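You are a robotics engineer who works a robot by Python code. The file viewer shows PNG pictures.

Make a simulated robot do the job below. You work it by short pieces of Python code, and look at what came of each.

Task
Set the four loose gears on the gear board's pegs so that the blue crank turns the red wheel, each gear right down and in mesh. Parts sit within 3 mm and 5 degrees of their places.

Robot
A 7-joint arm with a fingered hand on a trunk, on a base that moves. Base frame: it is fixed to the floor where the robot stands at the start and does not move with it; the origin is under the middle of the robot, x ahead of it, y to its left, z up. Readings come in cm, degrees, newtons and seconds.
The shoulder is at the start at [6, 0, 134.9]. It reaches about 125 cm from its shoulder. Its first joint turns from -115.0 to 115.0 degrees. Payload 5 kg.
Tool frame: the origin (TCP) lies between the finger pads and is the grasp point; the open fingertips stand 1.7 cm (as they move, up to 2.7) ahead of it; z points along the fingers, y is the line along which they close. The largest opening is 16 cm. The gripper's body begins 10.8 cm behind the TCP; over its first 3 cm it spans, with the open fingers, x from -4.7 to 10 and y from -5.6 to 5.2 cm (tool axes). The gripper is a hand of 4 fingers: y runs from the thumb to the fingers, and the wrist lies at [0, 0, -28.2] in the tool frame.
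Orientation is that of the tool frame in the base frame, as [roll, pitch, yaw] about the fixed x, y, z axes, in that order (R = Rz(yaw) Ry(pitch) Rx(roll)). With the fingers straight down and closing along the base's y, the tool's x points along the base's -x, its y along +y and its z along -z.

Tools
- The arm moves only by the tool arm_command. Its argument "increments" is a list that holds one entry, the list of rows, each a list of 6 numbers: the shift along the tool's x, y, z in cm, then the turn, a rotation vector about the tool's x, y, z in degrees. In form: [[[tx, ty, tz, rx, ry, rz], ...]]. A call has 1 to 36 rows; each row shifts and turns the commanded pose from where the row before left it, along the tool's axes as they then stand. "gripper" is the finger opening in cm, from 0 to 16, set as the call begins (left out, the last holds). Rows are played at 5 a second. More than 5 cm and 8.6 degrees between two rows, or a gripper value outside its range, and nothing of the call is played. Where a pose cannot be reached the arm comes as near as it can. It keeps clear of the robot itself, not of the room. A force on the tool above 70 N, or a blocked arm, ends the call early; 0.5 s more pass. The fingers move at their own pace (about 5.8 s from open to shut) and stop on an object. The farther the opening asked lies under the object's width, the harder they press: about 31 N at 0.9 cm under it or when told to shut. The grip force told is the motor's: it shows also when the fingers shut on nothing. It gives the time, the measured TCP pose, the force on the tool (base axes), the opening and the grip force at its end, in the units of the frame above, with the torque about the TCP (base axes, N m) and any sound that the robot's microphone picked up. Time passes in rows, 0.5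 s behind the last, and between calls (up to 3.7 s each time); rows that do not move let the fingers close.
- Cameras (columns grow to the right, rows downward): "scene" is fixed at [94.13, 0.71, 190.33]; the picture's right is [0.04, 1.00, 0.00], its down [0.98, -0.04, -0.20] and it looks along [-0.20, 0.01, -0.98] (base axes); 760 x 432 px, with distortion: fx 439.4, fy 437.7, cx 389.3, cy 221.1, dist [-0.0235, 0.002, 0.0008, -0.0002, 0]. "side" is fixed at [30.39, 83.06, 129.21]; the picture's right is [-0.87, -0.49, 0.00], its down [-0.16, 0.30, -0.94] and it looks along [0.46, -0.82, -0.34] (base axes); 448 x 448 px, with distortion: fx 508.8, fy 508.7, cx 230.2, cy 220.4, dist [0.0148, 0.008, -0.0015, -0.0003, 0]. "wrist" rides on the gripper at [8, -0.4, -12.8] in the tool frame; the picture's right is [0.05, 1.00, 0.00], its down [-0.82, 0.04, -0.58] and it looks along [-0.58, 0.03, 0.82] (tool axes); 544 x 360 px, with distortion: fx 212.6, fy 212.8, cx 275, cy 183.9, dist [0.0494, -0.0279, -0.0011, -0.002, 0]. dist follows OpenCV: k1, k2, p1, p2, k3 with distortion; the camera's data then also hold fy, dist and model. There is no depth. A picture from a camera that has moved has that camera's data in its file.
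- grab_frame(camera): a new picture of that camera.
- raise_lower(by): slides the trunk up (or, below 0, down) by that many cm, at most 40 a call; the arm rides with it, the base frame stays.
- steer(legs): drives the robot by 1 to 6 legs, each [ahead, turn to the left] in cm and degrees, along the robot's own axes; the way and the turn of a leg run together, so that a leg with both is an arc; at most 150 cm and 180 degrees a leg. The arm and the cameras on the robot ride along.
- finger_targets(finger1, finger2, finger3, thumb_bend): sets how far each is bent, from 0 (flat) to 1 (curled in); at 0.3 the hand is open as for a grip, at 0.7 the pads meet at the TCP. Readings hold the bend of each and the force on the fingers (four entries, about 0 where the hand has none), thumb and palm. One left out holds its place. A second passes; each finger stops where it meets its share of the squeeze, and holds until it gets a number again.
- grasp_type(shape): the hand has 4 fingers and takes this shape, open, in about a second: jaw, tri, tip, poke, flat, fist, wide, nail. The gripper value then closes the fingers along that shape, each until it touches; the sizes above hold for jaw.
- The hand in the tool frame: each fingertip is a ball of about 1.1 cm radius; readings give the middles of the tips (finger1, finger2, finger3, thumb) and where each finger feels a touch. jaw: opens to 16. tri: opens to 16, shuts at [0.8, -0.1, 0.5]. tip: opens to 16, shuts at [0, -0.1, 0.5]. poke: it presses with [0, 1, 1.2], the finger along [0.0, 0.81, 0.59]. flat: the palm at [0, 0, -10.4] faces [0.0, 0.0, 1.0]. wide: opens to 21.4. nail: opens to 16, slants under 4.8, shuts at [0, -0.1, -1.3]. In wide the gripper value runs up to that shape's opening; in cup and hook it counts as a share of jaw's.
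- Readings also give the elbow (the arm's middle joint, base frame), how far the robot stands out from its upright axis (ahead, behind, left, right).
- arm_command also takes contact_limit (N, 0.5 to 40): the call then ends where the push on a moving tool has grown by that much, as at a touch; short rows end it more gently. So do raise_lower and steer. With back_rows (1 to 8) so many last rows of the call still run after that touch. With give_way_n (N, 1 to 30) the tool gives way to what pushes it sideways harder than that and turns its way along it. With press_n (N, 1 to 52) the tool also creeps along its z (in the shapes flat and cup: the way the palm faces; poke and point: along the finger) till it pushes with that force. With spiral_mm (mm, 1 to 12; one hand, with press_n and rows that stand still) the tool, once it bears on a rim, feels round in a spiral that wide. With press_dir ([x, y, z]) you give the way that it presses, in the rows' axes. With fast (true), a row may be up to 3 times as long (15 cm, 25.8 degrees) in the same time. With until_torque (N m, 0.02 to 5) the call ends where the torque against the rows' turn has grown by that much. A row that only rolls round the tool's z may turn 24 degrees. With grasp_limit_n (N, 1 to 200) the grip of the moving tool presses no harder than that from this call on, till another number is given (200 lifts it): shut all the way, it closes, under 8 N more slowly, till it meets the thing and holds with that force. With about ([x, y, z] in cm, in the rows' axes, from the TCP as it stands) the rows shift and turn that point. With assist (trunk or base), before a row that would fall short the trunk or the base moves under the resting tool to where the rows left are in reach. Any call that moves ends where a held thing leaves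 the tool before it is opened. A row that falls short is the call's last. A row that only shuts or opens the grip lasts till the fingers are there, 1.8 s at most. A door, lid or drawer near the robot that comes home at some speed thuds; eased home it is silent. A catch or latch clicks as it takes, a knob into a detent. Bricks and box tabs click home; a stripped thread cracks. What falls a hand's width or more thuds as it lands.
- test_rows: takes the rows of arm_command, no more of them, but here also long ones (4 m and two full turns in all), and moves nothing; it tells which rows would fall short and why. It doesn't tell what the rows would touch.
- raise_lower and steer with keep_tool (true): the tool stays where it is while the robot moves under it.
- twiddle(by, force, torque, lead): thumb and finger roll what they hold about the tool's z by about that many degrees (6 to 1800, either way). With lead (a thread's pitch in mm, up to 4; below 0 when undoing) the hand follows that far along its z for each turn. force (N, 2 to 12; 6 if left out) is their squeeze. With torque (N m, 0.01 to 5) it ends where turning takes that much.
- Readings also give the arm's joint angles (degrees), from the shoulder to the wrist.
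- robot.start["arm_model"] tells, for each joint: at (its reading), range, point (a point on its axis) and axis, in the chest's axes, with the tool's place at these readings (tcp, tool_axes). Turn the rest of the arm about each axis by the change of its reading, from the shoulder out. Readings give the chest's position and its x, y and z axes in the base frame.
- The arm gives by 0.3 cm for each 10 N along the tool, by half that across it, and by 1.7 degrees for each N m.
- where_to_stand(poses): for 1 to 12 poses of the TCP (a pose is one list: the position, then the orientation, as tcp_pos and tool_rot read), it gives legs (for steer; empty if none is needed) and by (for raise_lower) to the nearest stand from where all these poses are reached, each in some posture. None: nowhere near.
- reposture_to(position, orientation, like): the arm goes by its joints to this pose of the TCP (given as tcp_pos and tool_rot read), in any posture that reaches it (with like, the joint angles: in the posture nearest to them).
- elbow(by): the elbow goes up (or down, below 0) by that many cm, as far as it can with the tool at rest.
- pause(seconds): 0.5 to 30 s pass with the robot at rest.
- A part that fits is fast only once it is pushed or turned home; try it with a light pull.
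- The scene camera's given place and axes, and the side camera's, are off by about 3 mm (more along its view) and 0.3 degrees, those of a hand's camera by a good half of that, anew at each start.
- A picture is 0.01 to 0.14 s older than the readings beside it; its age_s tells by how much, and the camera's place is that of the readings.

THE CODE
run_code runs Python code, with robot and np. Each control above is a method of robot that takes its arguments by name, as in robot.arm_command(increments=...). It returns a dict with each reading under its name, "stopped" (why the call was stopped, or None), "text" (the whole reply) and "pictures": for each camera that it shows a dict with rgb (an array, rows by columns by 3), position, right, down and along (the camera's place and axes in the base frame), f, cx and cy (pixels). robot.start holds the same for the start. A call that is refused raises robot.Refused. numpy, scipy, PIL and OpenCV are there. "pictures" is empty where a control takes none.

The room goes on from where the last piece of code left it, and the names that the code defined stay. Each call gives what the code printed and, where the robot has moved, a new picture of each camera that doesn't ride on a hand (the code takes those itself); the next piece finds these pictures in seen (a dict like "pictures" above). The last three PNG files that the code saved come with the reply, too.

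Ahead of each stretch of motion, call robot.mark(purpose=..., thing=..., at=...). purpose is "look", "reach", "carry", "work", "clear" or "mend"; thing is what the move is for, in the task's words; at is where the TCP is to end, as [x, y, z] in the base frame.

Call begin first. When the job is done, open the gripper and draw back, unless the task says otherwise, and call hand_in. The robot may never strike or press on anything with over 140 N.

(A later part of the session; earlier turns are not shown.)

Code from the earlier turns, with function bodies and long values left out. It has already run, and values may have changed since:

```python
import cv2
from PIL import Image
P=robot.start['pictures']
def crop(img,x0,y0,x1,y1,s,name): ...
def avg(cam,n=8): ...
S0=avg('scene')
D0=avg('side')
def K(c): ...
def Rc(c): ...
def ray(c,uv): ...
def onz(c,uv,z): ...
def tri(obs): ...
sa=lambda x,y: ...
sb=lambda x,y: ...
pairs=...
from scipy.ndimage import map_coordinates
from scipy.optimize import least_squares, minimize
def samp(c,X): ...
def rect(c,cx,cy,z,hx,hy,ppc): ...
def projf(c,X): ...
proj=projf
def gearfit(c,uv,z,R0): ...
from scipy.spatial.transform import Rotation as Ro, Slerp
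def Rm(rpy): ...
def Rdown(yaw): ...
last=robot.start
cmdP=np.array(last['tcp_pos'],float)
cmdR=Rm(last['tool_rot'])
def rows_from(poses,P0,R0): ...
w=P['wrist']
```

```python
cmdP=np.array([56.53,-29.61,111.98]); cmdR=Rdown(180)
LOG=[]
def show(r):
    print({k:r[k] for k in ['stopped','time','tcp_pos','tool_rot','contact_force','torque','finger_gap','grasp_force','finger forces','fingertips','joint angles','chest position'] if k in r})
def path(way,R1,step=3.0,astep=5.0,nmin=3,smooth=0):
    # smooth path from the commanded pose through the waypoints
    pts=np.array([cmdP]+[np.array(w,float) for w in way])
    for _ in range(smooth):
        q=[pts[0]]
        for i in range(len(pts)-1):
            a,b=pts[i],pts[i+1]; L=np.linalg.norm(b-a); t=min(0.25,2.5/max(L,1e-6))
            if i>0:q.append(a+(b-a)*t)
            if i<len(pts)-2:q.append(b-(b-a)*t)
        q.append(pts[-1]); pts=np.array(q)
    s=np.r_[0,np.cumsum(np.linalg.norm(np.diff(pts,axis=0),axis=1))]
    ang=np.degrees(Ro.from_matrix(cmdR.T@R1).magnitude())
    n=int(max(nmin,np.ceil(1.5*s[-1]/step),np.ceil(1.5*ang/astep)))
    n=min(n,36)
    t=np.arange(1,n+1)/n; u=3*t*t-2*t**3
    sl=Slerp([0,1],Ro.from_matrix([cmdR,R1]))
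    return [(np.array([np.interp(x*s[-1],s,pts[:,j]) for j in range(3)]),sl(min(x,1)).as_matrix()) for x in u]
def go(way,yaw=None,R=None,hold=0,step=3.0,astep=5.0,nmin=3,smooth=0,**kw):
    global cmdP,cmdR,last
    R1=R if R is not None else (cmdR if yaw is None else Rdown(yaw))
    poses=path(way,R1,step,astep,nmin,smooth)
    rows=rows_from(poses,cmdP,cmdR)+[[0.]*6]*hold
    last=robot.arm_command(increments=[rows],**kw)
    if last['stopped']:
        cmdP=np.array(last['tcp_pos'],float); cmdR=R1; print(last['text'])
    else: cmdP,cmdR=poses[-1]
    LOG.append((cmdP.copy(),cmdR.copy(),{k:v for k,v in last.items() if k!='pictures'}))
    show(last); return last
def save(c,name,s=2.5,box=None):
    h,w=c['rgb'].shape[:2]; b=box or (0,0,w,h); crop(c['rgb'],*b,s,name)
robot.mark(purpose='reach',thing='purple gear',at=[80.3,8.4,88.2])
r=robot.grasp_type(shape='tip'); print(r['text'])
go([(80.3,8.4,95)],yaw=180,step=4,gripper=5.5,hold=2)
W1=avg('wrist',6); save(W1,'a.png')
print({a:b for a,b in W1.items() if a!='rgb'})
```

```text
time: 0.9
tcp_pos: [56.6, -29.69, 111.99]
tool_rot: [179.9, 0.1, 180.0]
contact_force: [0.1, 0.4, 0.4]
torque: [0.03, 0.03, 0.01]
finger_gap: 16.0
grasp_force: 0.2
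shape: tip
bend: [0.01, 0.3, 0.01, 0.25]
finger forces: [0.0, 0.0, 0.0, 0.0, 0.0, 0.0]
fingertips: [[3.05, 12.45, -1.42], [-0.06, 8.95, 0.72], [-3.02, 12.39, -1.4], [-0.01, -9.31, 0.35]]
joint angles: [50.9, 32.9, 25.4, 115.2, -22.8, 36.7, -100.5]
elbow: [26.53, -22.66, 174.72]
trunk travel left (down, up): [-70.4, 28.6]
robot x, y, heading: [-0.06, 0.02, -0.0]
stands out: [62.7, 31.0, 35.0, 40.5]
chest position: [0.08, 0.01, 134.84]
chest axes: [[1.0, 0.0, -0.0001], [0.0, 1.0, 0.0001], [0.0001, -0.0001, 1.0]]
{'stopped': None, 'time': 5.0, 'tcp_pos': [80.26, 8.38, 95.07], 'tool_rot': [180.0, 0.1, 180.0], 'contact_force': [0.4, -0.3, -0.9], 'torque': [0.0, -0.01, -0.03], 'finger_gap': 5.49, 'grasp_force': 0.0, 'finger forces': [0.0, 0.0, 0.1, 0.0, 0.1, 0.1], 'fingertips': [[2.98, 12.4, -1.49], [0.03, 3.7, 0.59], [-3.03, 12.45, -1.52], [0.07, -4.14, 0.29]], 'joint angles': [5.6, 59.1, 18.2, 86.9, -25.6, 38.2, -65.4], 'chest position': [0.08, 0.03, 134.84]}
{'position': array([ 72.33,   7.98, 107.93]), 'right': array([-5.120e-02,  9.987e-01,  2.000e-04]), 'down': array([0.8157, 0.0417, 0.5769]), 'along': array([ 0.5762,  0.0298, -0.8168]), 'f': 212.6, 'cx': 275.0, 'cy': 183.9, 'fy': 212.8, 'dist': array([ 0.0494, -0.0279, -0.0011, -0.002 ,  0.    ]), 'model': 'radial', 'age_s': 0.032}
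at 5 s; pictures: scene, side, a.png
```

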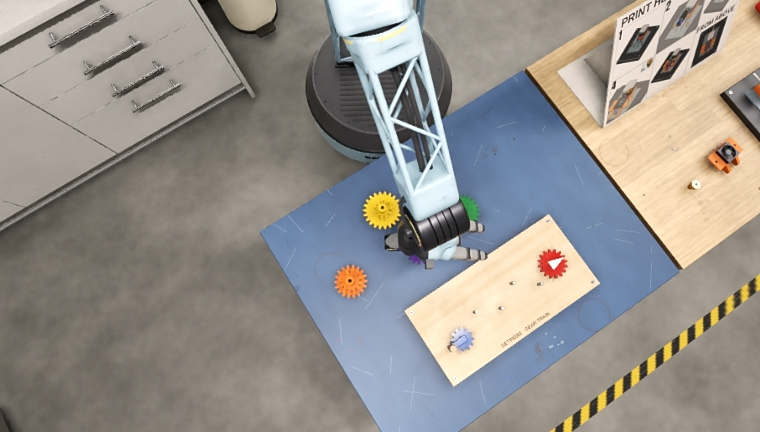

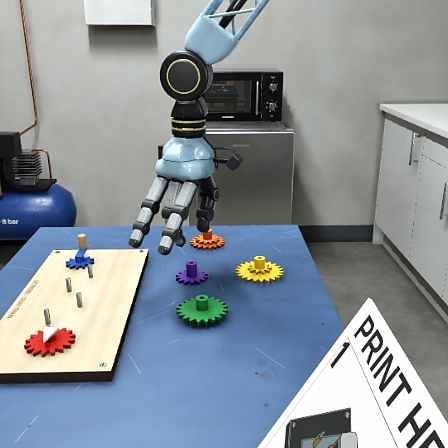

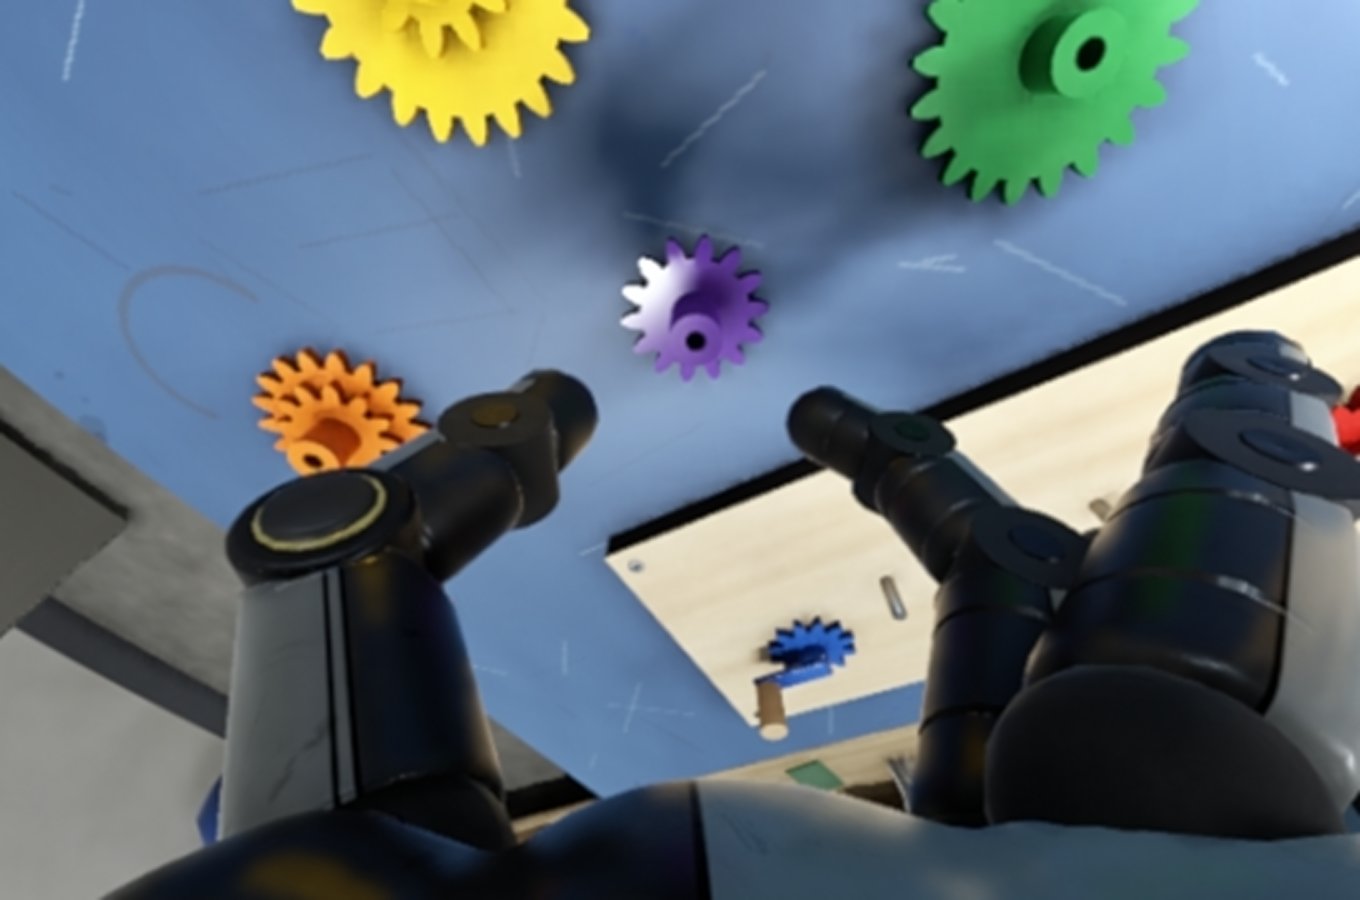

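```python
def dark(c,uv,r=6):
    u,v=uv
    for _ in range(3):
        ui,vi=int(round(u)),int(round(v)); R=int(np.ceil(r))
        g=c['rgb'][vi-R:vi+R+1,ui-R:ui+R+1].max(-1).astype(float)
        yy,xx=np.mgrid[vi-R:vi+R+1,ui-R:ui+R+1]; m=np.hypot(xx-u,yy-v)<=r
        lo=g[m].min(); hi=np.percentile(g[m],75)
        wt=np.clip(((lo+0.75*(hi-lo))-g)/(0.4*(hi-lo)),0,1)*m
        u,v=(wt*xx).sum()/wt.sum(),(wt*yy).sum()/wt.sum()
    return np.array([u,v])
sw=lambda x,y,s=2.5,x0=0,y0=0:((x+.5)/s-.5+x0,(y+.5)/s-.5+y0)
H={}
for k,wuv,rr in [('pur',(696,341),6.5),('gre',(1090,53),10),('ora',(313,461),5),('yel',None,0)]:
    a=dark(S0,sa(*pairs[k][0]),3.5); b=np.array(sb(*pairs[k][1]))
    H[k]=[a,b]
    if wuv:
        c=dark(W1,sw(*wuv),rr); H[k].append(c)
        print(k,a.round(2),c.round(2),'w@88.5',onz(W1,c,88.5).round(2),'s@88.5',onz(S0,a,88.5).round(2),'tri3',tri([(S0,a),(D0,b),(W1,c)]))
for k,wuv in dict(c1=(606,556),s1=(635,566),p1=(900,613),knob=(774,733)).items():
    print(k,tri([(S0,sa(*pairs[k][0])),(D0,sb(*pairs[k][1])),(W1,sw(*wuv))]),onz(W1,sw(*wuv),tri([(S0,sa(*pairs[k][0])),(D0,sb(*pairs[k][1]))])[0][2]))
def overlay(c,box,s,curves,name):
    x0,y0,x1,y1=box
    im=cv2.resize(np.ascontiguousarray(c['rgb'][y0:y1,x0:x1]).astype(np.float32),None,fx=s,fy=s,interpolation=cv2.INTER_CUBIC)
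    im=np.ascontiguousarray(np.clip(im,0,255).astype(np.uint8))
    for X,col in curves:
        uv=(projf(c,X)-[x0,y0]+.5)*s-.5
        cv2.polylines(im,[np.round(uv*16).astype(np.int32)],False,col,1,cv2.LINE_AA,4)
    Image.fromarray(im).save(name)
def circ(C,r,n=60):
    t=np.linspace(0,2*np.pi,n); return np.array(C)+r*np.stack([np.cos(t),np.sin(t),0*t],-1)
def ball(c,C,r):
    d=C-c['position'];d/=np.linalg.norm(d);a=np.cross(d,[0,1,0]);a/=np.linalg.norm(a);b=np.cross(d,a);t=np.linspace(0,2*np.pi,60)[:,None]
    return C+r*(a*np.cos(t)+b*np.sin(t))
tips=[cmdP+cmdR@np.array(t) for t in [(0,3.7,0.6),(0,-4.1,0.3)]]
overlay(W1,(190,80,370,200),8,[(ball(W1,tips[0],1.05),(255,0,0)),(ball(W1,tips[1],1.25),(255,0,0)),(circ(onz(W1,H['pur'][2],88.5),1.0),(0,255,0)),(circ(onz(W1,H['pur'][2],88.5)-[0,0,2.9],3.2),(0,255,0))],'a.png')
```

```text
pur [419.89 249.28] [277.91 136.03] w@88.5 [80.39  8.68 88.5 ] s@88.5 [80.17  8.36 88.5 ] tri3 (array([80.35103897,  8.57798708, 88.55639388]), [array([1. , 0.7]), array([ 1. , -0.1]), array([-1. , -0.2])])
gre [463.28 209.39] [435.72  21.12] w@88.5 [71.19 19.52 88.5 ] s@88.5 [70.95 19.18 88.5 ] tri3 (array([71.16675713, 19.37611049, 88.57263472]), [array([0.9, 0.8]), array([ 1.3, -0.4]), array([-1.1, -0.6])])
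ora [349.36 280.15] [125.06 184.75] w@88.5 [87.01 -7.76 88.5 ] s@88.5 [86.76 -8.23 88.5 ] tri3 (array([86.97617428, -7.99841461, 88.47890098]), [array([1. , 0.9]), array([0.6, 0.1]), array([-2.3, -0.4])])
c1 (array([94.18013291,  4.33553097, 86.76751922]), [array([0.8, 0.1]), array([0.4, 0.6]), array([-1.2,  1. ])]) [93.90494986  4.53090835 86.84600458]
s1 (array([94.64176871,  6.02423989, 86.91345547]), [array([1. , 0.6]), array([1.1, 0.3]), array([-0.8,  0.5])]) [94.51402935  6.13789246 86.9434172 ]
p1 (array([95.01036458, 20.43462796, 89.2654867 ]), [array([0.8, 0.3]), array([1. , 0.4]), array([-0.6,  0.7])]) [94.83866631 20.45723945 89.29468539]
knob (array([102.64535595,  14.35277115,  91.79982241]), [array([1.3, 0.6]), array([1.2, 0.3]), array([-0.9,  0.3])]) [102.56004212  14.4775688   91.79739689]
at 5 s; pictures: a.png
```

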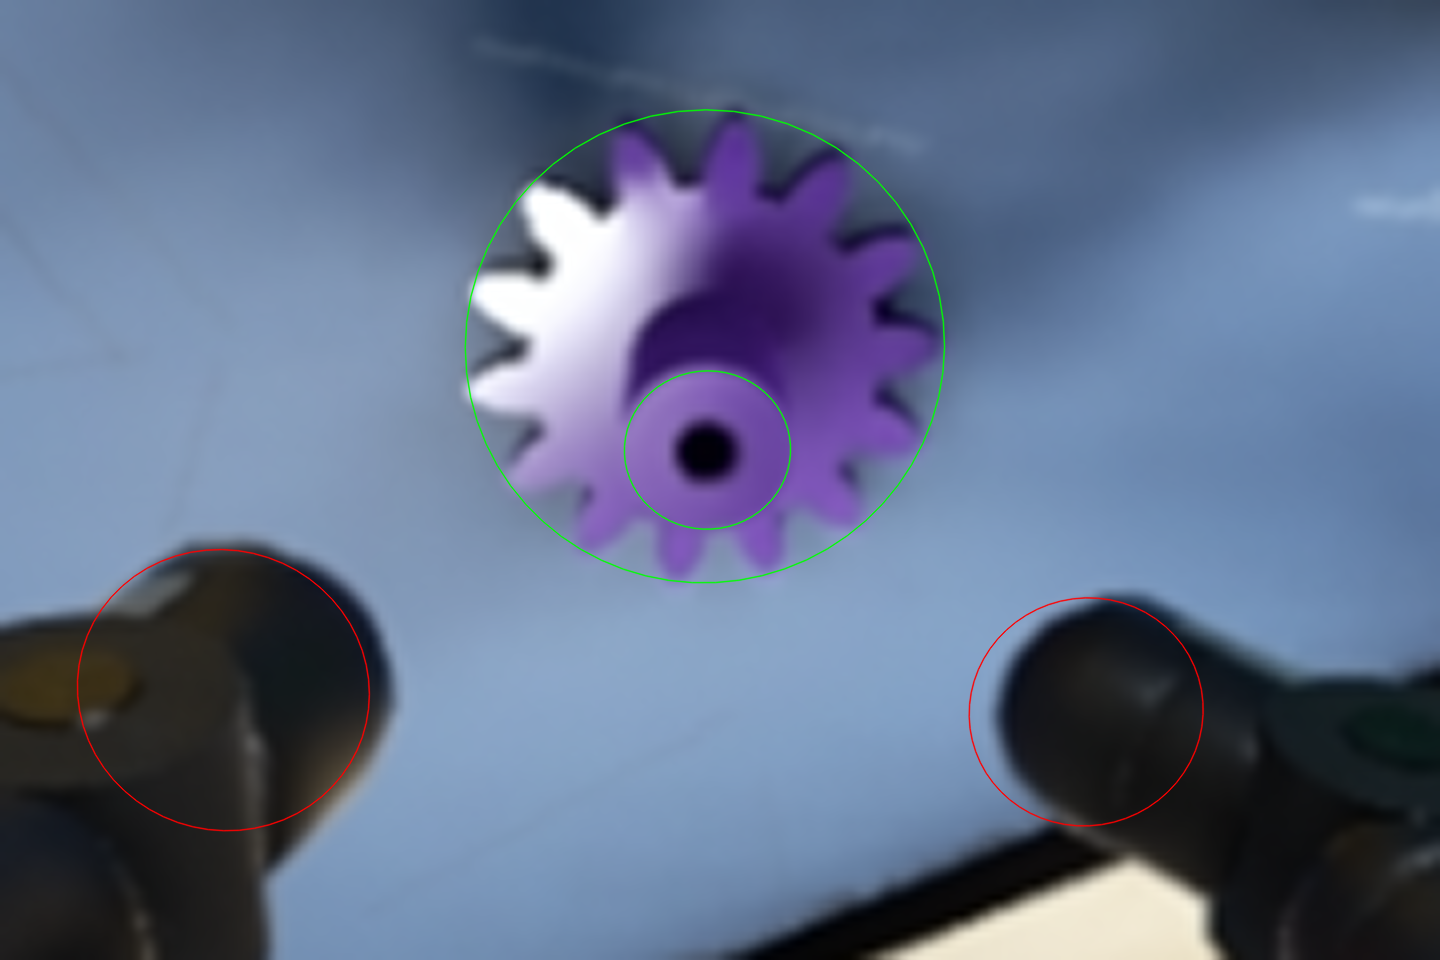

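```python
robot.mark(purpose='reach',thing='purple gear',at=[80.38,8.48,88.0])
go([(80.38,8.48,88.0)],step=2,gripper=3.6,hold=1)
W2=avg('wrist',6); W2['cmd']=(cmdP.copy(),cmdR.copy()); W1['cmd']=LOG[0][:2]
h=dark(W2,projf(W2,np.array([80.39,8.66,88.5]))[0],9); print(h,onz(W2,h,88.5),tri([(W1,H['pur'][2]),(W2,h)]))
print(cmdR.T@(W2['position']-cmdP))
save(W2,'a.png',6,(170,100,390,260))
```

```text
{'stopped': None, 'time': 6.9, 'tcp_pos': [80.4, 8.53, 88.0], 'tool_rot': [180.0, 0.1, 180.0], 'contact_force': [0.4, -0.7, -0.2], 'torque': [0.01, 0.01, 0.02], 'finger_gap': 3.46, 'grasp_force': 0.0, 'finger forces': [0.0, 0.0, 0.0, 0.1, 0.1, 0.0], 'fingertips': [[2.99, 12.29, -1.38], [0.03, 2.77, 0.58], [-2.99, 12.28, -1.16], [0.01, -3.17, 0.55]], 'joint angles': [4.3, 65.4, 16.4, 84.0, -26.8, 34.5, -64.7], 'chest position': [0.08, 0.03, 134.84]}
[278.40449552 175.35459155] [80.4156869   8.73591789 88.5       ] (array([80.34127312,  8.70394084, 88.61761378]), [array([0.3, 0. ]), array([-0.4, -0. ])])
[  7.96  -0.39 -12.86]
at 7 s; pictures: scene, side, a.png
```

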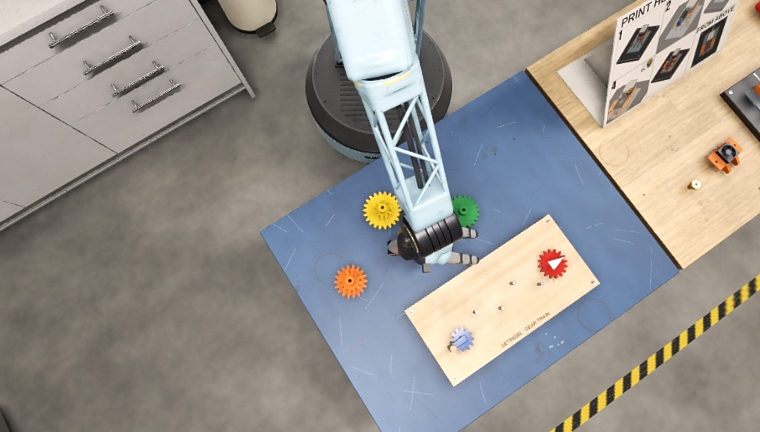

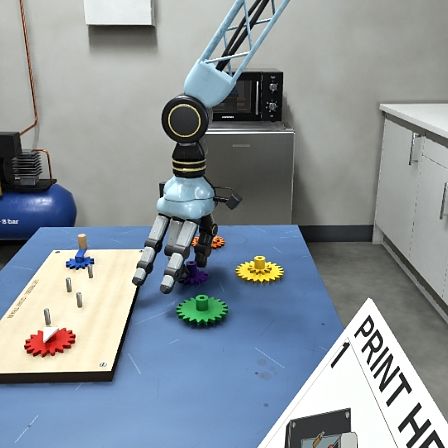

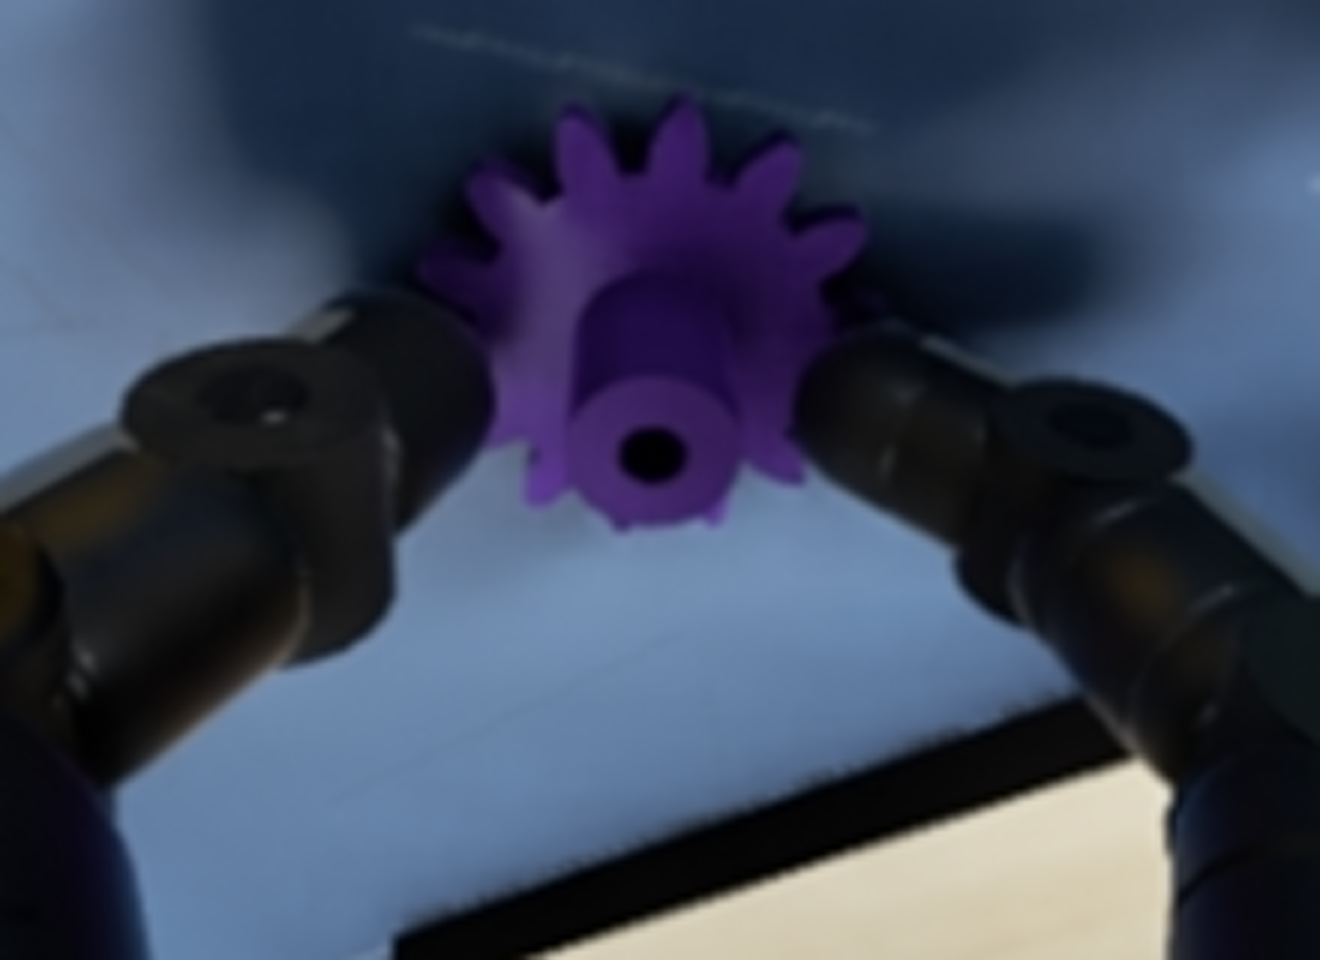

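```python
def still(n,**kw):
    global last
    last=robot.arm_command(increments=[[[0.]*6]*n],**kw)
    LOG.append((cmdP.copy(),cmdR.copy(),{k:v for k,v in last.items() if k!='pictures'}))
    show(last); return last
def wr(n=6):
    W=avg('wrist',n); W['cmd']=(cmdP.copy(),cmdR.copy()); W['read']={k:v for k,v in last.items() if k!='pictures'}; return W
still(3,gripper=0,grasp_limit_n=20); print(last['text'])
W3=wr(); save(W3,'a.png',6,(170,100,390,260))
print(dark(W3,h,9))
```

```text
{'stopped': None, 'time': 8.6, 'tcp_pos': [80.4, 8.53, 88.0], 'tool_rot': [180.0, 0.1, 180.0], 'contact_force': [-0.1, 0.6, 0.1], 'torque': [0.03, 0.02, -0.03], 'finger_gap': 1.73, 'grasp_force': 19.8, 'finger forces': [0.1, 17.2, 0.0, 0.1, 17.2, 0.0], 'fingertips': [[3.01, 10.87, -0.16], [-0.04, 1.71, 0.64], [-2.98, 10.85, -0.12], [-0.03, -1.91, 0.3]], 'joint angles': [4.3, 65.4, 16.4, 84.0, -26.8, 34.5, -64.7], 'chest position': [0.09, 0.03, 134.84]}
time: 8.6
tcp_pos: [80.4, 8.53, 88.0]
tool_rot: [180.0, 0.1, 180.0]
contact_force: [-0.1, 0.6, 0.1]
mean force: [-0.07, -0.06, 0.13]
torque: [0.03, 0.02, -0.03]
finger_gap: 1.73
grasp_force: 19.8
shape: tip
bend: [0.15, 0.67, 0.15, 0.66]
finger forces: [0.1, 17.2, 0.0, 0.1, 17.2, 0.0]
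fingertips: [[3.01, 10.87, -0.16], [-0.04, 1.71, 0.64], [-2.98, 10.85, -0.12], [-0.03, -1.91, 0.3]]
touch: [-, [-0.03, 0.98, 0.49], -, [0.09, -0.96, 0.35]]
joint angles: [4.3, 65.4, 16.4, 84.0, -26.8, 34.5, -64.7]
elbow: [53.03, -2.22, 152.09]
joints allow a turn about the tool's z of: [300.0, -130.0]
trunk travel left (down, up): [-70.4, 28.6]
robot x, y, heading: [-0.06, 0.02, -0.0]
stands out: [87.2, 31.0, 35.0, 35.0]
chest position: [0.09, 0.03, 134.84]
chest axes: [[1.0, 0.0, -0.0001], [0.0, 1.0, -0.0001], [0.0001, 0.0001, 1.0]]
[278.40478055 176.28386309]
at 9 s; pictures: scene, side, a.png
```

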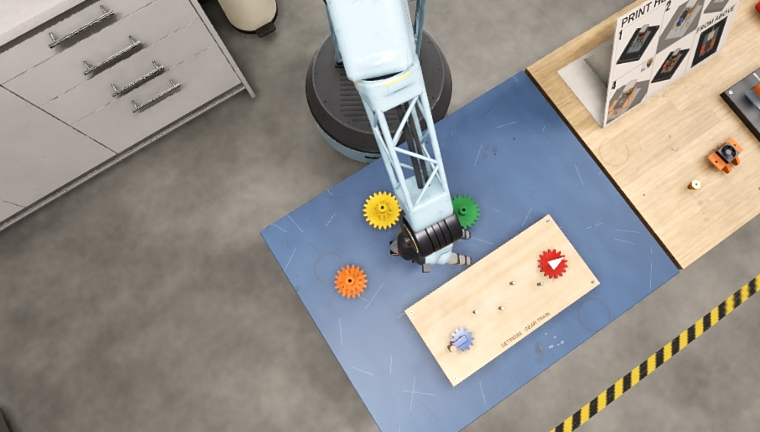

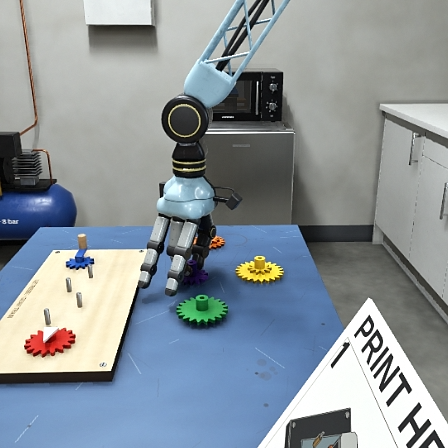

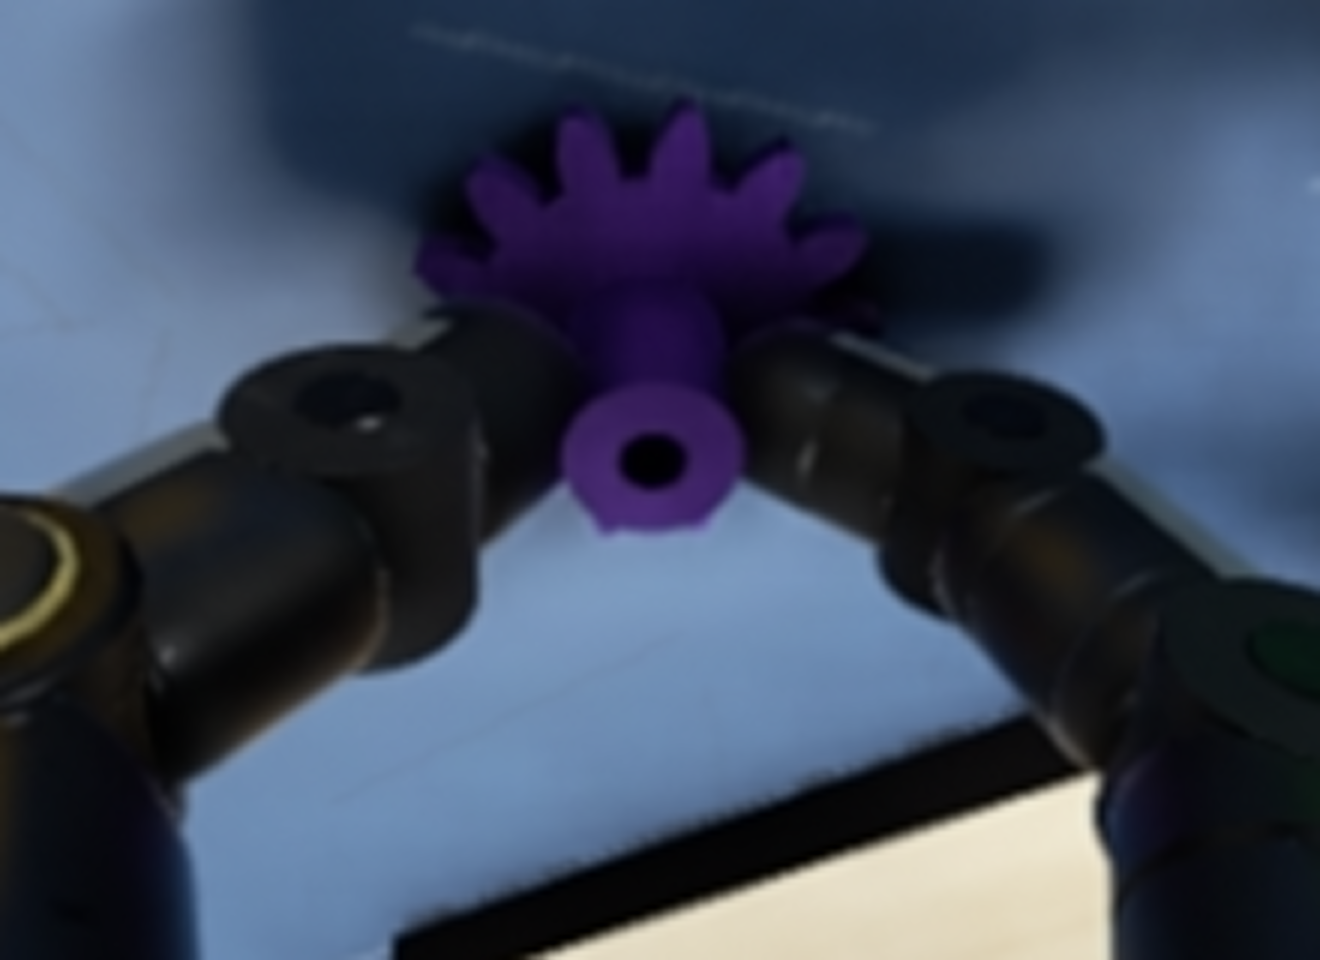

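```python
robot.mark(purpose='carry',thing='purple gear',at=[89.25,35.8,89.8])
go([(80.38,8.48,95.5),(88.6,30.0,96)],yaw=181.5,step=3.5,smooth=3,hold=2)
W4=wr(); save(W4,'a.png')
print(dark(W4,h,9))
S4=avg('scene',4);D4=avg('side',4)
```

```text
{'stopped': None, 'time': 11.9, 'tcp_pos': [88.66, 30.1, 96.15], 'tool_rot': [-179.9, 0.2, -178.5], 'contact_force': [0.4, 0.3, 0.4], 'torque': [-0.02, 0.05, -0.01], 'finger_gap': 1.73, 'grasp_force': 19.7, 'finger forces': [0.0, 17.2, 0.0, 0.0, 17.2, 0.1], 'fingertips': [[3.06, 9.52, 0.37], [-0.04, 1.71, 0.64], [-3.01, 9.39, 0.54], [-0.03, -1.91, 0.3]], 'joint angles': [-11.0, 70.9, 19.6, 57.3, -23.1, 54.8, -60.1], 'chest position': [0.09, 0.05, 134.84]}
[278.34576978 176.21521163]
at 12 s; pictures: scene, side, a.png
```

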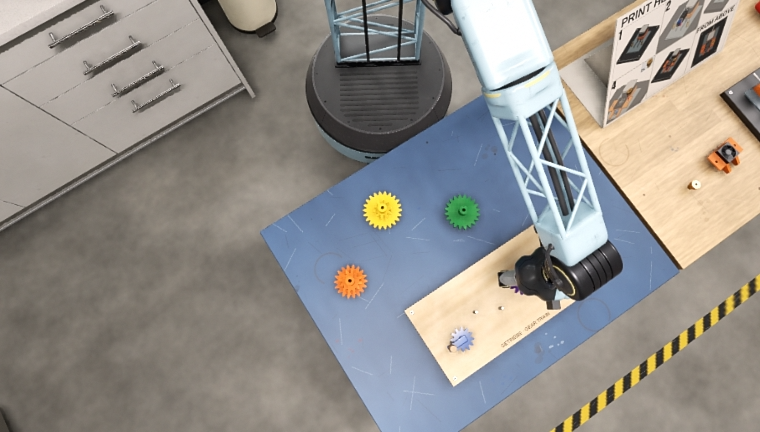

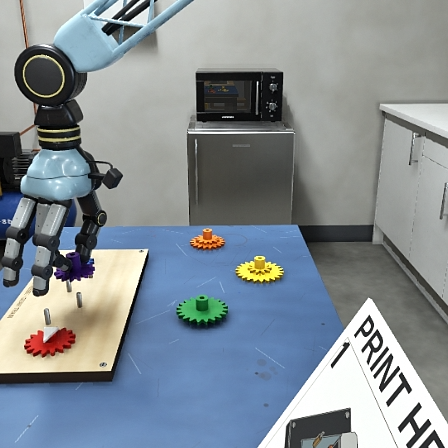

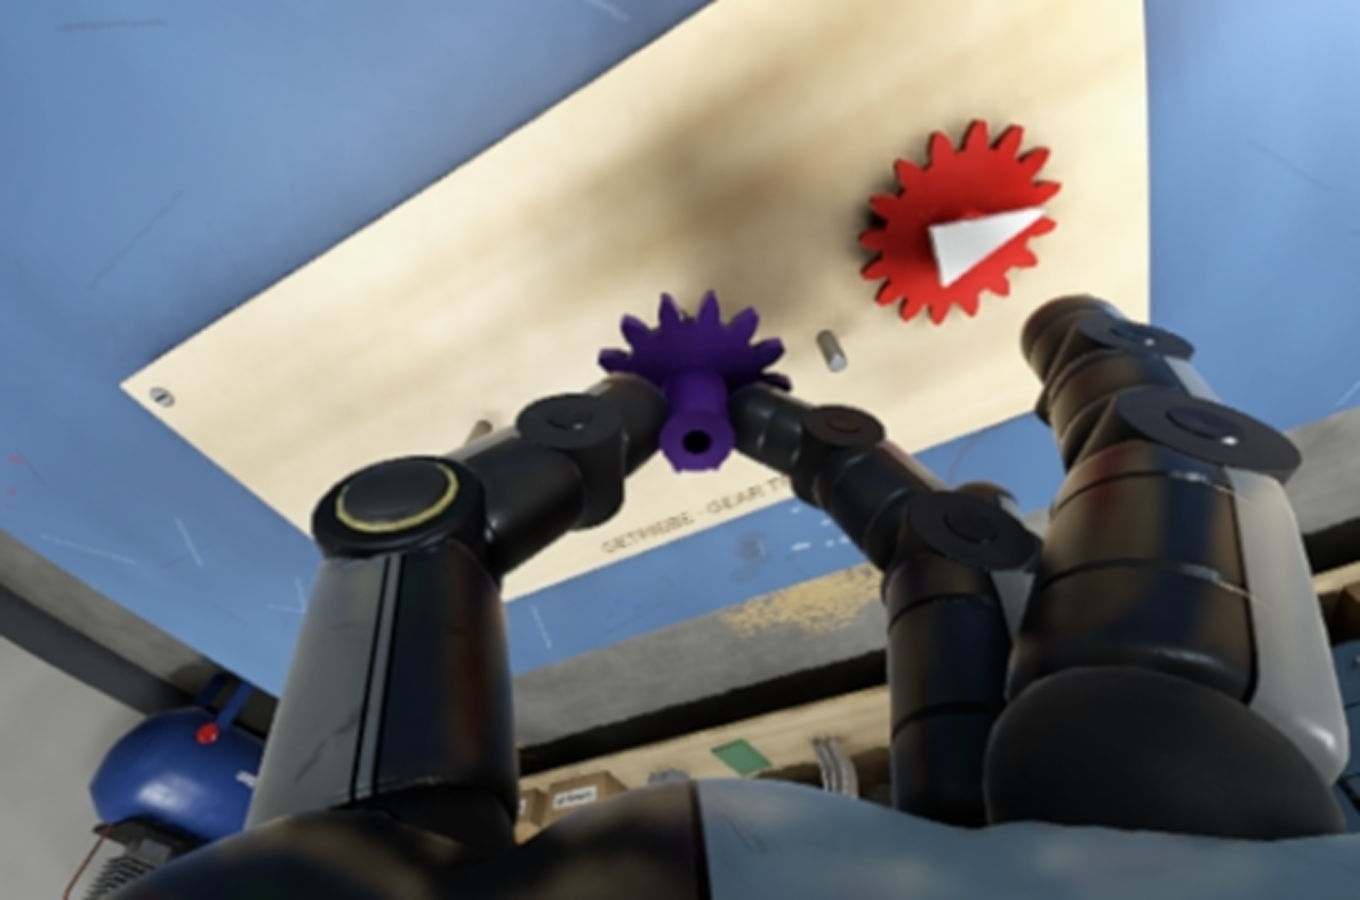

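```python
im=rect(W4,86,38.5,87.45,6,6,100); Image.fromarray(im).save('a.png')
save(W4,'b.png',16,(305,115,365,165))
save(D4,'c.png',10,(10,235,130,370))
print(cmdR.T@(W4['position']-cmdP), Rm(last['tool_rot']).T@(W4['position']-last['tcp_pos']))
for W in (W1,W2,W3,W4): print(Ro.from_matrix(W['cmd'][1].T@Rc(W).T).as_euler('xyz',degrees=True), W['cmd'][1].T@(W['position']-W['cmd'][0]))
```

```text
[  7.99375693  -0.42089207 -12.75      ] [  8.01232278  -0.54132648 -12.6271196 ]
[-3.52355020e+01  1.37601882e-02  8.70636751e+01] [  7.97  -0.42 -12.93]
[-3.52749069e+01 -3.30266043e-02  8.70153558e+01] [  7.96  -0.39 -12.86]
[-3.52749069e+01 -3.30266043e-02  8.70153558e+01] [  7.95  -0.39 -12.85]
[-3.55831504e+01 -4.73915061e-02  8.70845719e+01] [  7.99375693  -0.42089207 -12.75      ]
at 12 s; pictures: a.png, b.png, c.png
```

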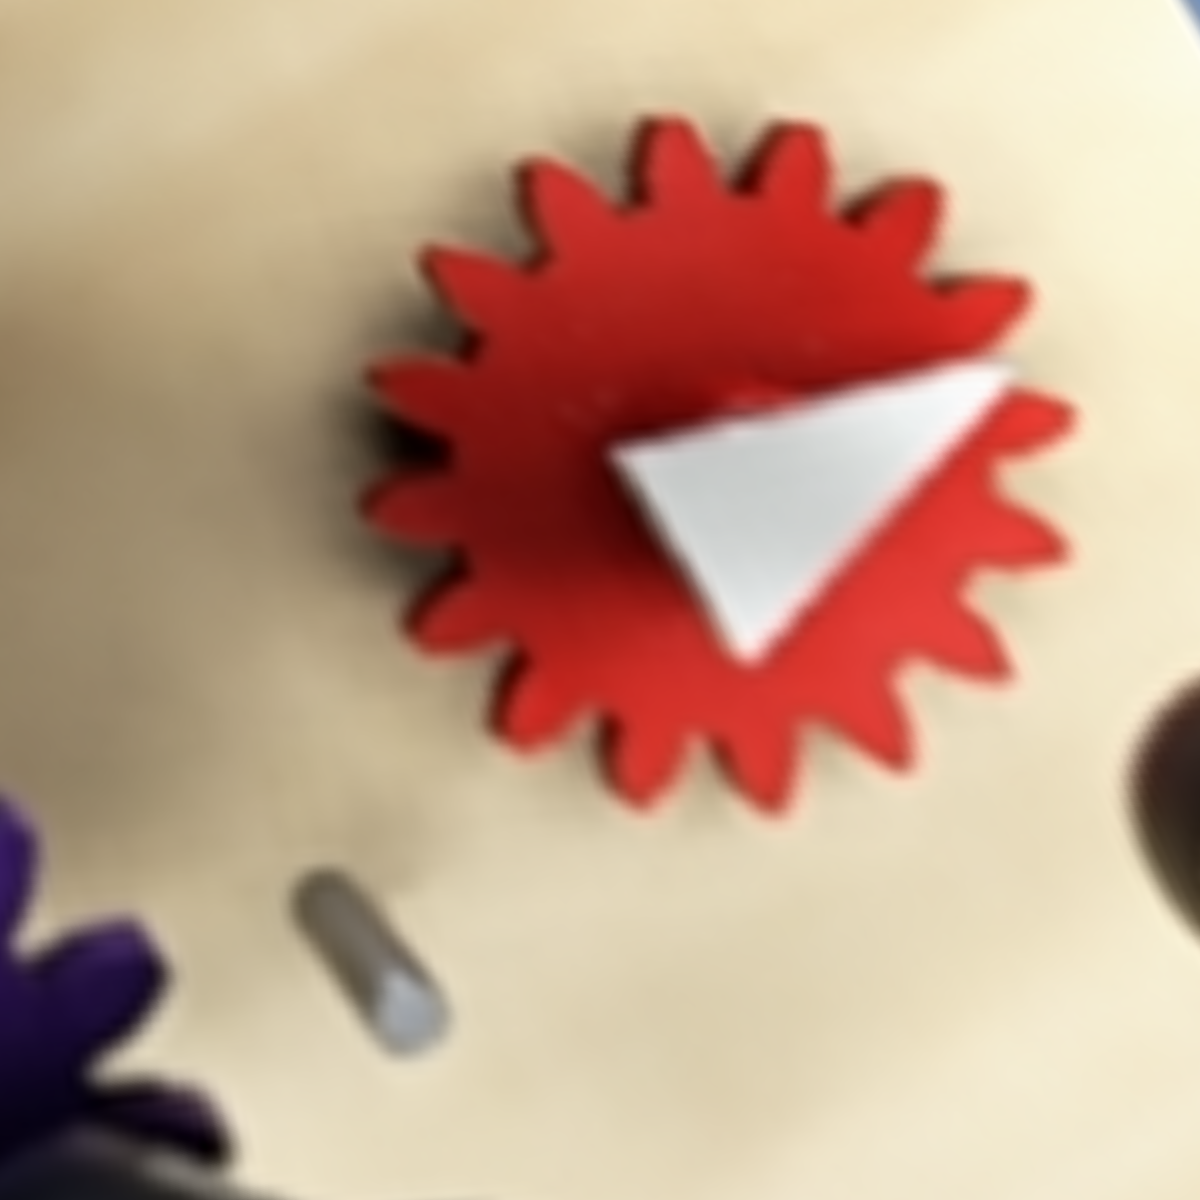

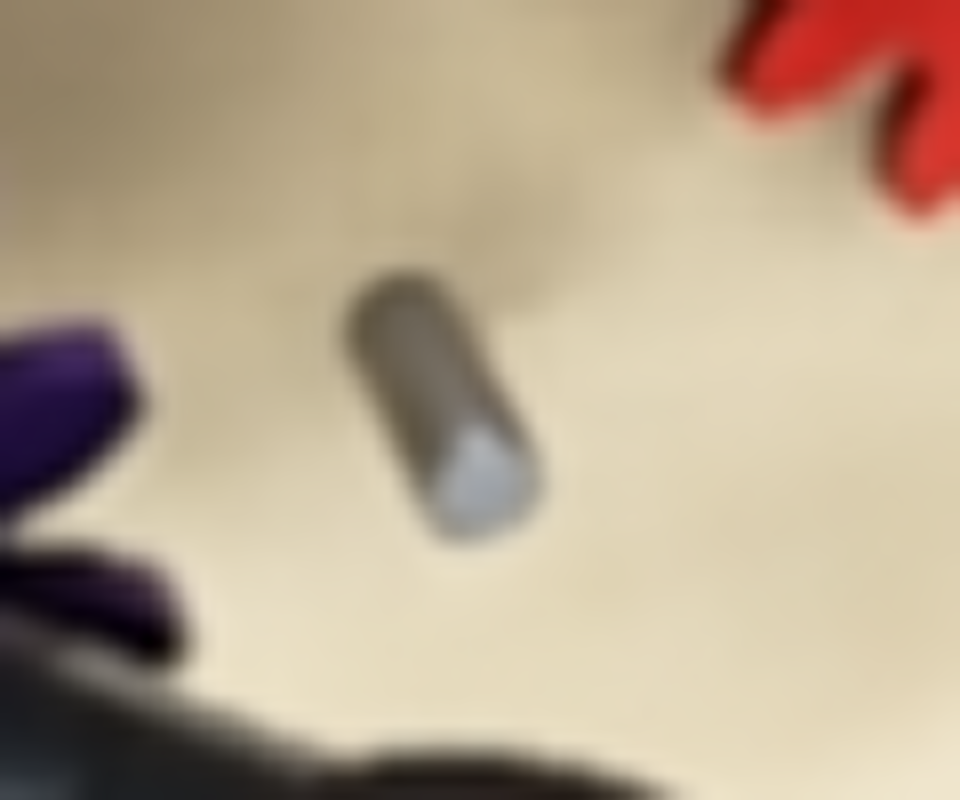

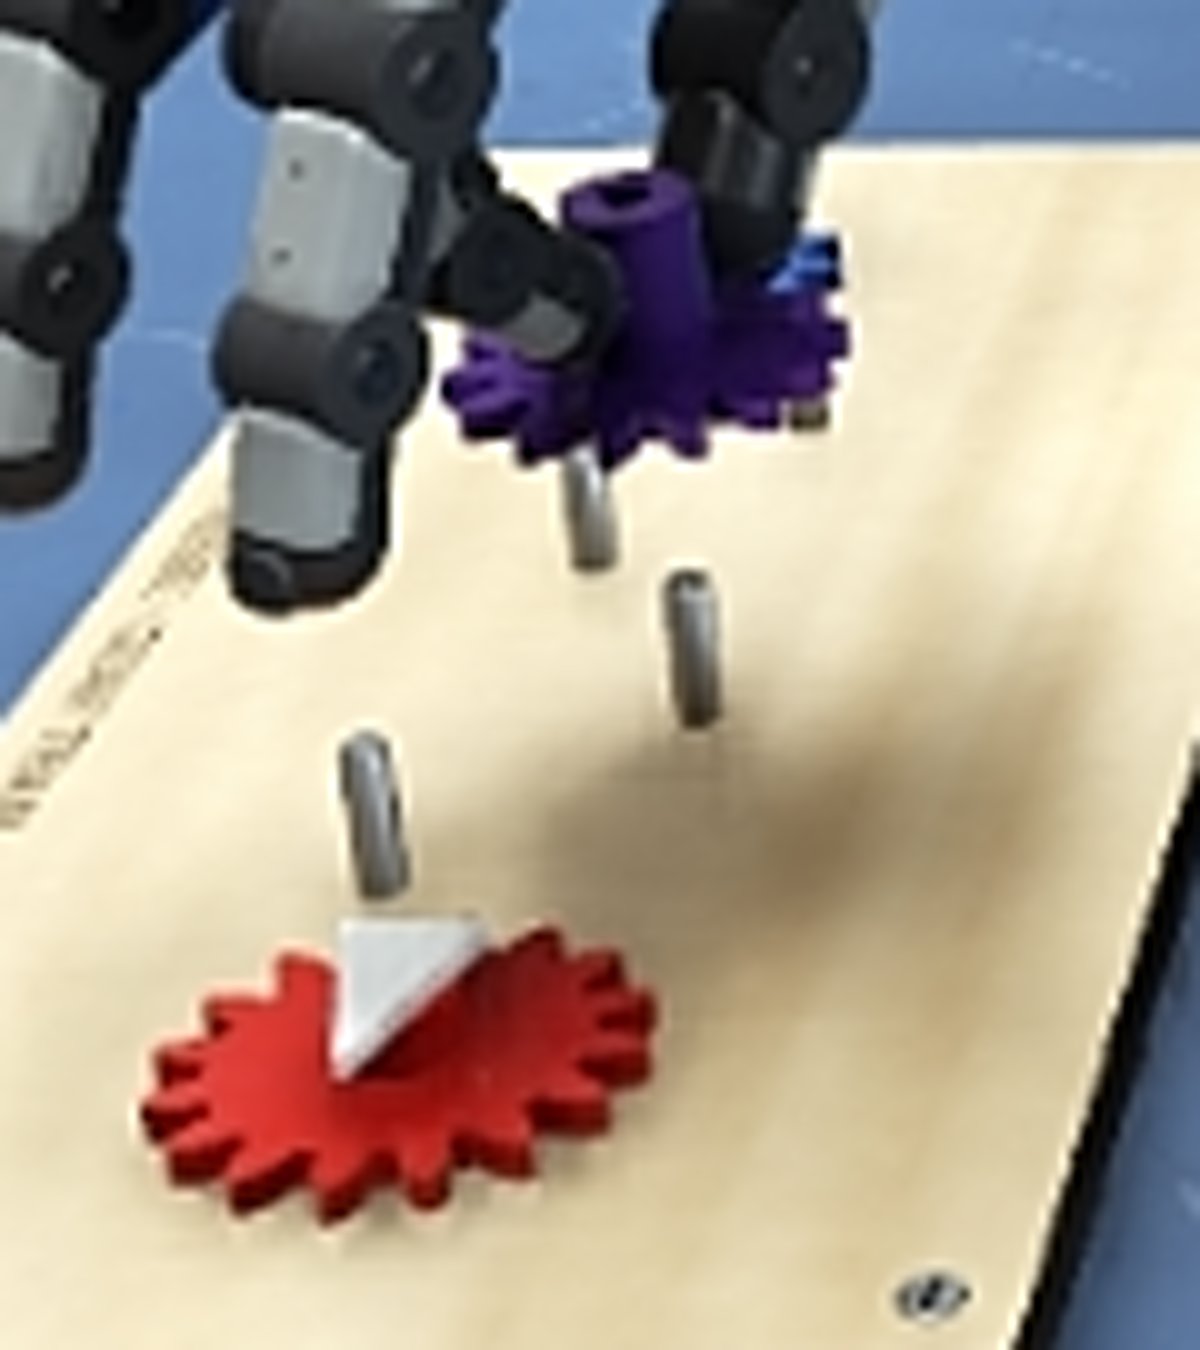

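```python
PROF=[0.35,0.26,0.09]
def outline(N,prof=None,dense=False):
    w0,w1,w2=prof or PROF; rp=0.2*N
    dr=np.array([-0.42,-0.3,-0.2,-0.1,0,0.1,0.2,0.3,0.37]) if dense else np.array([-0.25,-0.15,-0.05,0.05,0.15,0.25])
    co=np.polyfit([-0.35,0,0.37],[w0,w1,w2],2); w=np.polyval(co,dr); dw=np.polyval(np.polyder(co),dr)
    p=np.r_[np.c_[rp+dr,-w],np.c_[rp+dr,w][::-1]]; n=np.r_[np.c_[-dw,-np.ones_like(w)],np.c_[-dw,np.ones_like(w)][::-1]]
    n/=np.linalg.norm(n,axis=1)[:,None]
    Ps=[];Ns=[]
    for k in range(N):
        a=2*np.pi*k/N;R=np.array([[np.cos(a),-np.sin(a)],[np.sin(a),np.cos(a)]]);Ps.append(p@R.T);Ns.append(n@R.T)
    Ps=np.concatenate(Ps);Ns=np.concatenate(Ns);z=np.zeros((len(Ps),1))
    return np.c_[Ps,z],np.c_[Ns,z]
Rz=lambda a:Ro.from_euler('z',a,degrees=True).as_matrix()
def gcurve(N,C,ph):
    p=outline(N,dense=True)[0]@Rz(ph).T+np.array(C); return np.r_[p,p[:1]]
from scipy.ndimage import spline_filter
def smp(c,uv):
    if 'sp' not in c: c['sp']=[spline_filter(np.sqrt(c['rgb'][...,i].astype(float)+4)) for i in range(3)]
    return np.stack([map_coordinates(s,[uv[:,1],uv[:,0]],order=3,prefilter=False,mode='nearest') for s in c['sp']],-1)
def gfit(c,N,C,ph,wv,sel=None,freez=False,scan=False):
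    p,n=outline(N); C=np.array(C,float); wv=np.array(wv,float)
    e=0.7*np.linalg.norm(C-c['position'])/c['f']; e=min(e,0.13)
    def sc(v,m):
        R=Rz(v[2]*20); X=p[m]@R.T+[v[0],v[1],v[3] if freez else C[2]]; nn=n[m]@R.T
        return -np.mean((smp(c,projf(c,X-e*nn))-smp(c,projf(c,X+e*nn)))@wv)
    def mask(ph):
        X=p@Rz(ph).T; a=np.degrees(np.arctan2(X[:,1],X[:,0]))
        uv=projf(c,X+C); hh,ww=c['rgb'].shape[:2]
        m=(uv[:,0]>3)&(uv[:,1]>3)&(uv[:,0]<ww-4)&(uv[:,1]<hh-4)
        if sel is not None: m&=np.any([((a-s0)%360)<((s1-s0)%360) for s0,s1 in sel],0)
        return m
    if scan:
        phs=ph+np.linspace(-180/N,180/N,24); ph=phs[np.argmin([sc([C[0],C[1],q/20,C[2]],mask(q)) for q in phs])]
    m=mask(ph); v=np.array([C[0],C[1],ph/20]+([C[2]] if freez else []))
    for st in (0.1,0.04):
        r=minimize(sc,v,args=(m,),method='Nelder-Mead',options=dict(initial_simplex=np.r_[[v],v+st*np.eye(len(v))],xatol=1e-3,fatol=1e-5));v=r.x
    return np.array([v[0],v[1],v[3] if freez else C[2]]),(v[2]*20)%(360/N),-r.fun
COL=dict(red=(1,-1,0),pur=(0.7,-1,0.4),gre=(-0.2,1,-0.7),yel=(0.6,0.5,-0.7),ora=(1,0,-0.6),blu=(-0.7,0,0.8))
np.set_printoptions(precision=2,suppress=True)
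print('red W4',gfit(W4,16,(84.7,39.7,87.45),9,COL['red'])); rr=gfit(W4,16,(84.7,39.7,87.45),9,COL['red'],freez=True);print(rr)
print('red S',gfit(S0,16,(84.55,39.3,87.45),9,COL['red']))
print('pur W1',gfit(W1,14,(80.4,8.68,85.6),20,COL['pur'],sel=[(300,200)]),gfit(W1,14,(80.4,8.68,85.6),20,COL['pur'],sel=[(300,200)],freez=True))
print('pur W2',gfit(W2,14,(80.4,8.7,85.6),20,COL['pur'],sel=[(110,260)]),gfit(W2,14,(80.4,8.7,85.6),20,COL['pur'],sel=[(110,260)],freez=True))
print('pur W3',gfit(W3,14,(80.4,8.7,85.6),20,COL['pur'],sel=[(110,260)]),gfit(W3,14,(80.4,8.7,85.6),20,COL['pur'],sel=[(110,260)],freez=True))
pp=gfit(W4,14,(88.7,30.2,93.6),21,COL['pur'],sel=[(110,260)]);print('pur W4',pp)
print('gre W1',gfit(W1,20,(71.2,19.5,86.4),5.6,COL['gre']),gfit(W1,20,(71.2,19.5,86.4),5.6,COL['gre'],freez=True))
print('yel W1',gfit(W1,22,(69.9,0.2,85.6),6.4,COL['yel']),gfit(W1,22,(69.9,0.2,85.6),6.4,COL['yel'],freez=True))
overlay(W4,(230,35,440,200),7,[(gcurve(16,rr[0],rr[1]),(0,255,0)),(gcurve(14,pp[0],pp[1]),(0,255,0))],'a.png')
```

```text
red W4 (array([84.63, 39.67, 87.45]), np.float64(8.229413658098007), np.float64(3.1091187654260586))
(array([84.6 , 39.58, 87.64]), np.float64(8.238357171830415), np.float64(3.133967881599728))
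red S (array([84.46, 39.42, 87.45]), np.float64(8.306658163209624), np.float64(2.127345438876674))
pur W1 (array([80.36,  8.69, 85.6 ]), np.float64(21.365024035641564), np.float64(1.2388317113276974)) (array([80.21,  8.66, 86.08]), np.float64(21.378849568928615), np.float64(1.2733720434081652))
pur W2 (array([80.32,  8.68, 85.6 ]), np.float64(20.287666673706784), np.float64(0.9953866902117485)) (array([80.08,  8.67, 86.24]), np.float64(20.698298697002777), np.float64(1.072783120083975))
pur W3 (array([80.35,  8.64, 85.6 ]), np.float64(18.401757150301485), np.float64(0.9119230074079065)) (array([80.08,  8.63, 86.35]), np.float64(19.263090931038473), np.float64(1.0242852158160585))
pur W4 (array([88.64, 30.17, 93.6 ]), np.float64(21.446792355246195), np.float64(0.875836507792666))
gre W1 (array([71.22, 19.53, 86.4 ]), np.float64(6.096277735182922), np.float64(1.8900663666400503)) (array([71.19, 19.12, 87.08]), np.float64(5.624122976656862), np.float64(2.0962645905391546))
yel W1 (array([69.99,  0.16, 85.6 ]), np.float64(6.405649426803858), np.float64(3.930338688787302)) (array([69.99,  0.43, 86.41]), np.float64(6.4847470989519005), np.float64(4.728611833916928))
at 12 s; pictures: a.png
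```

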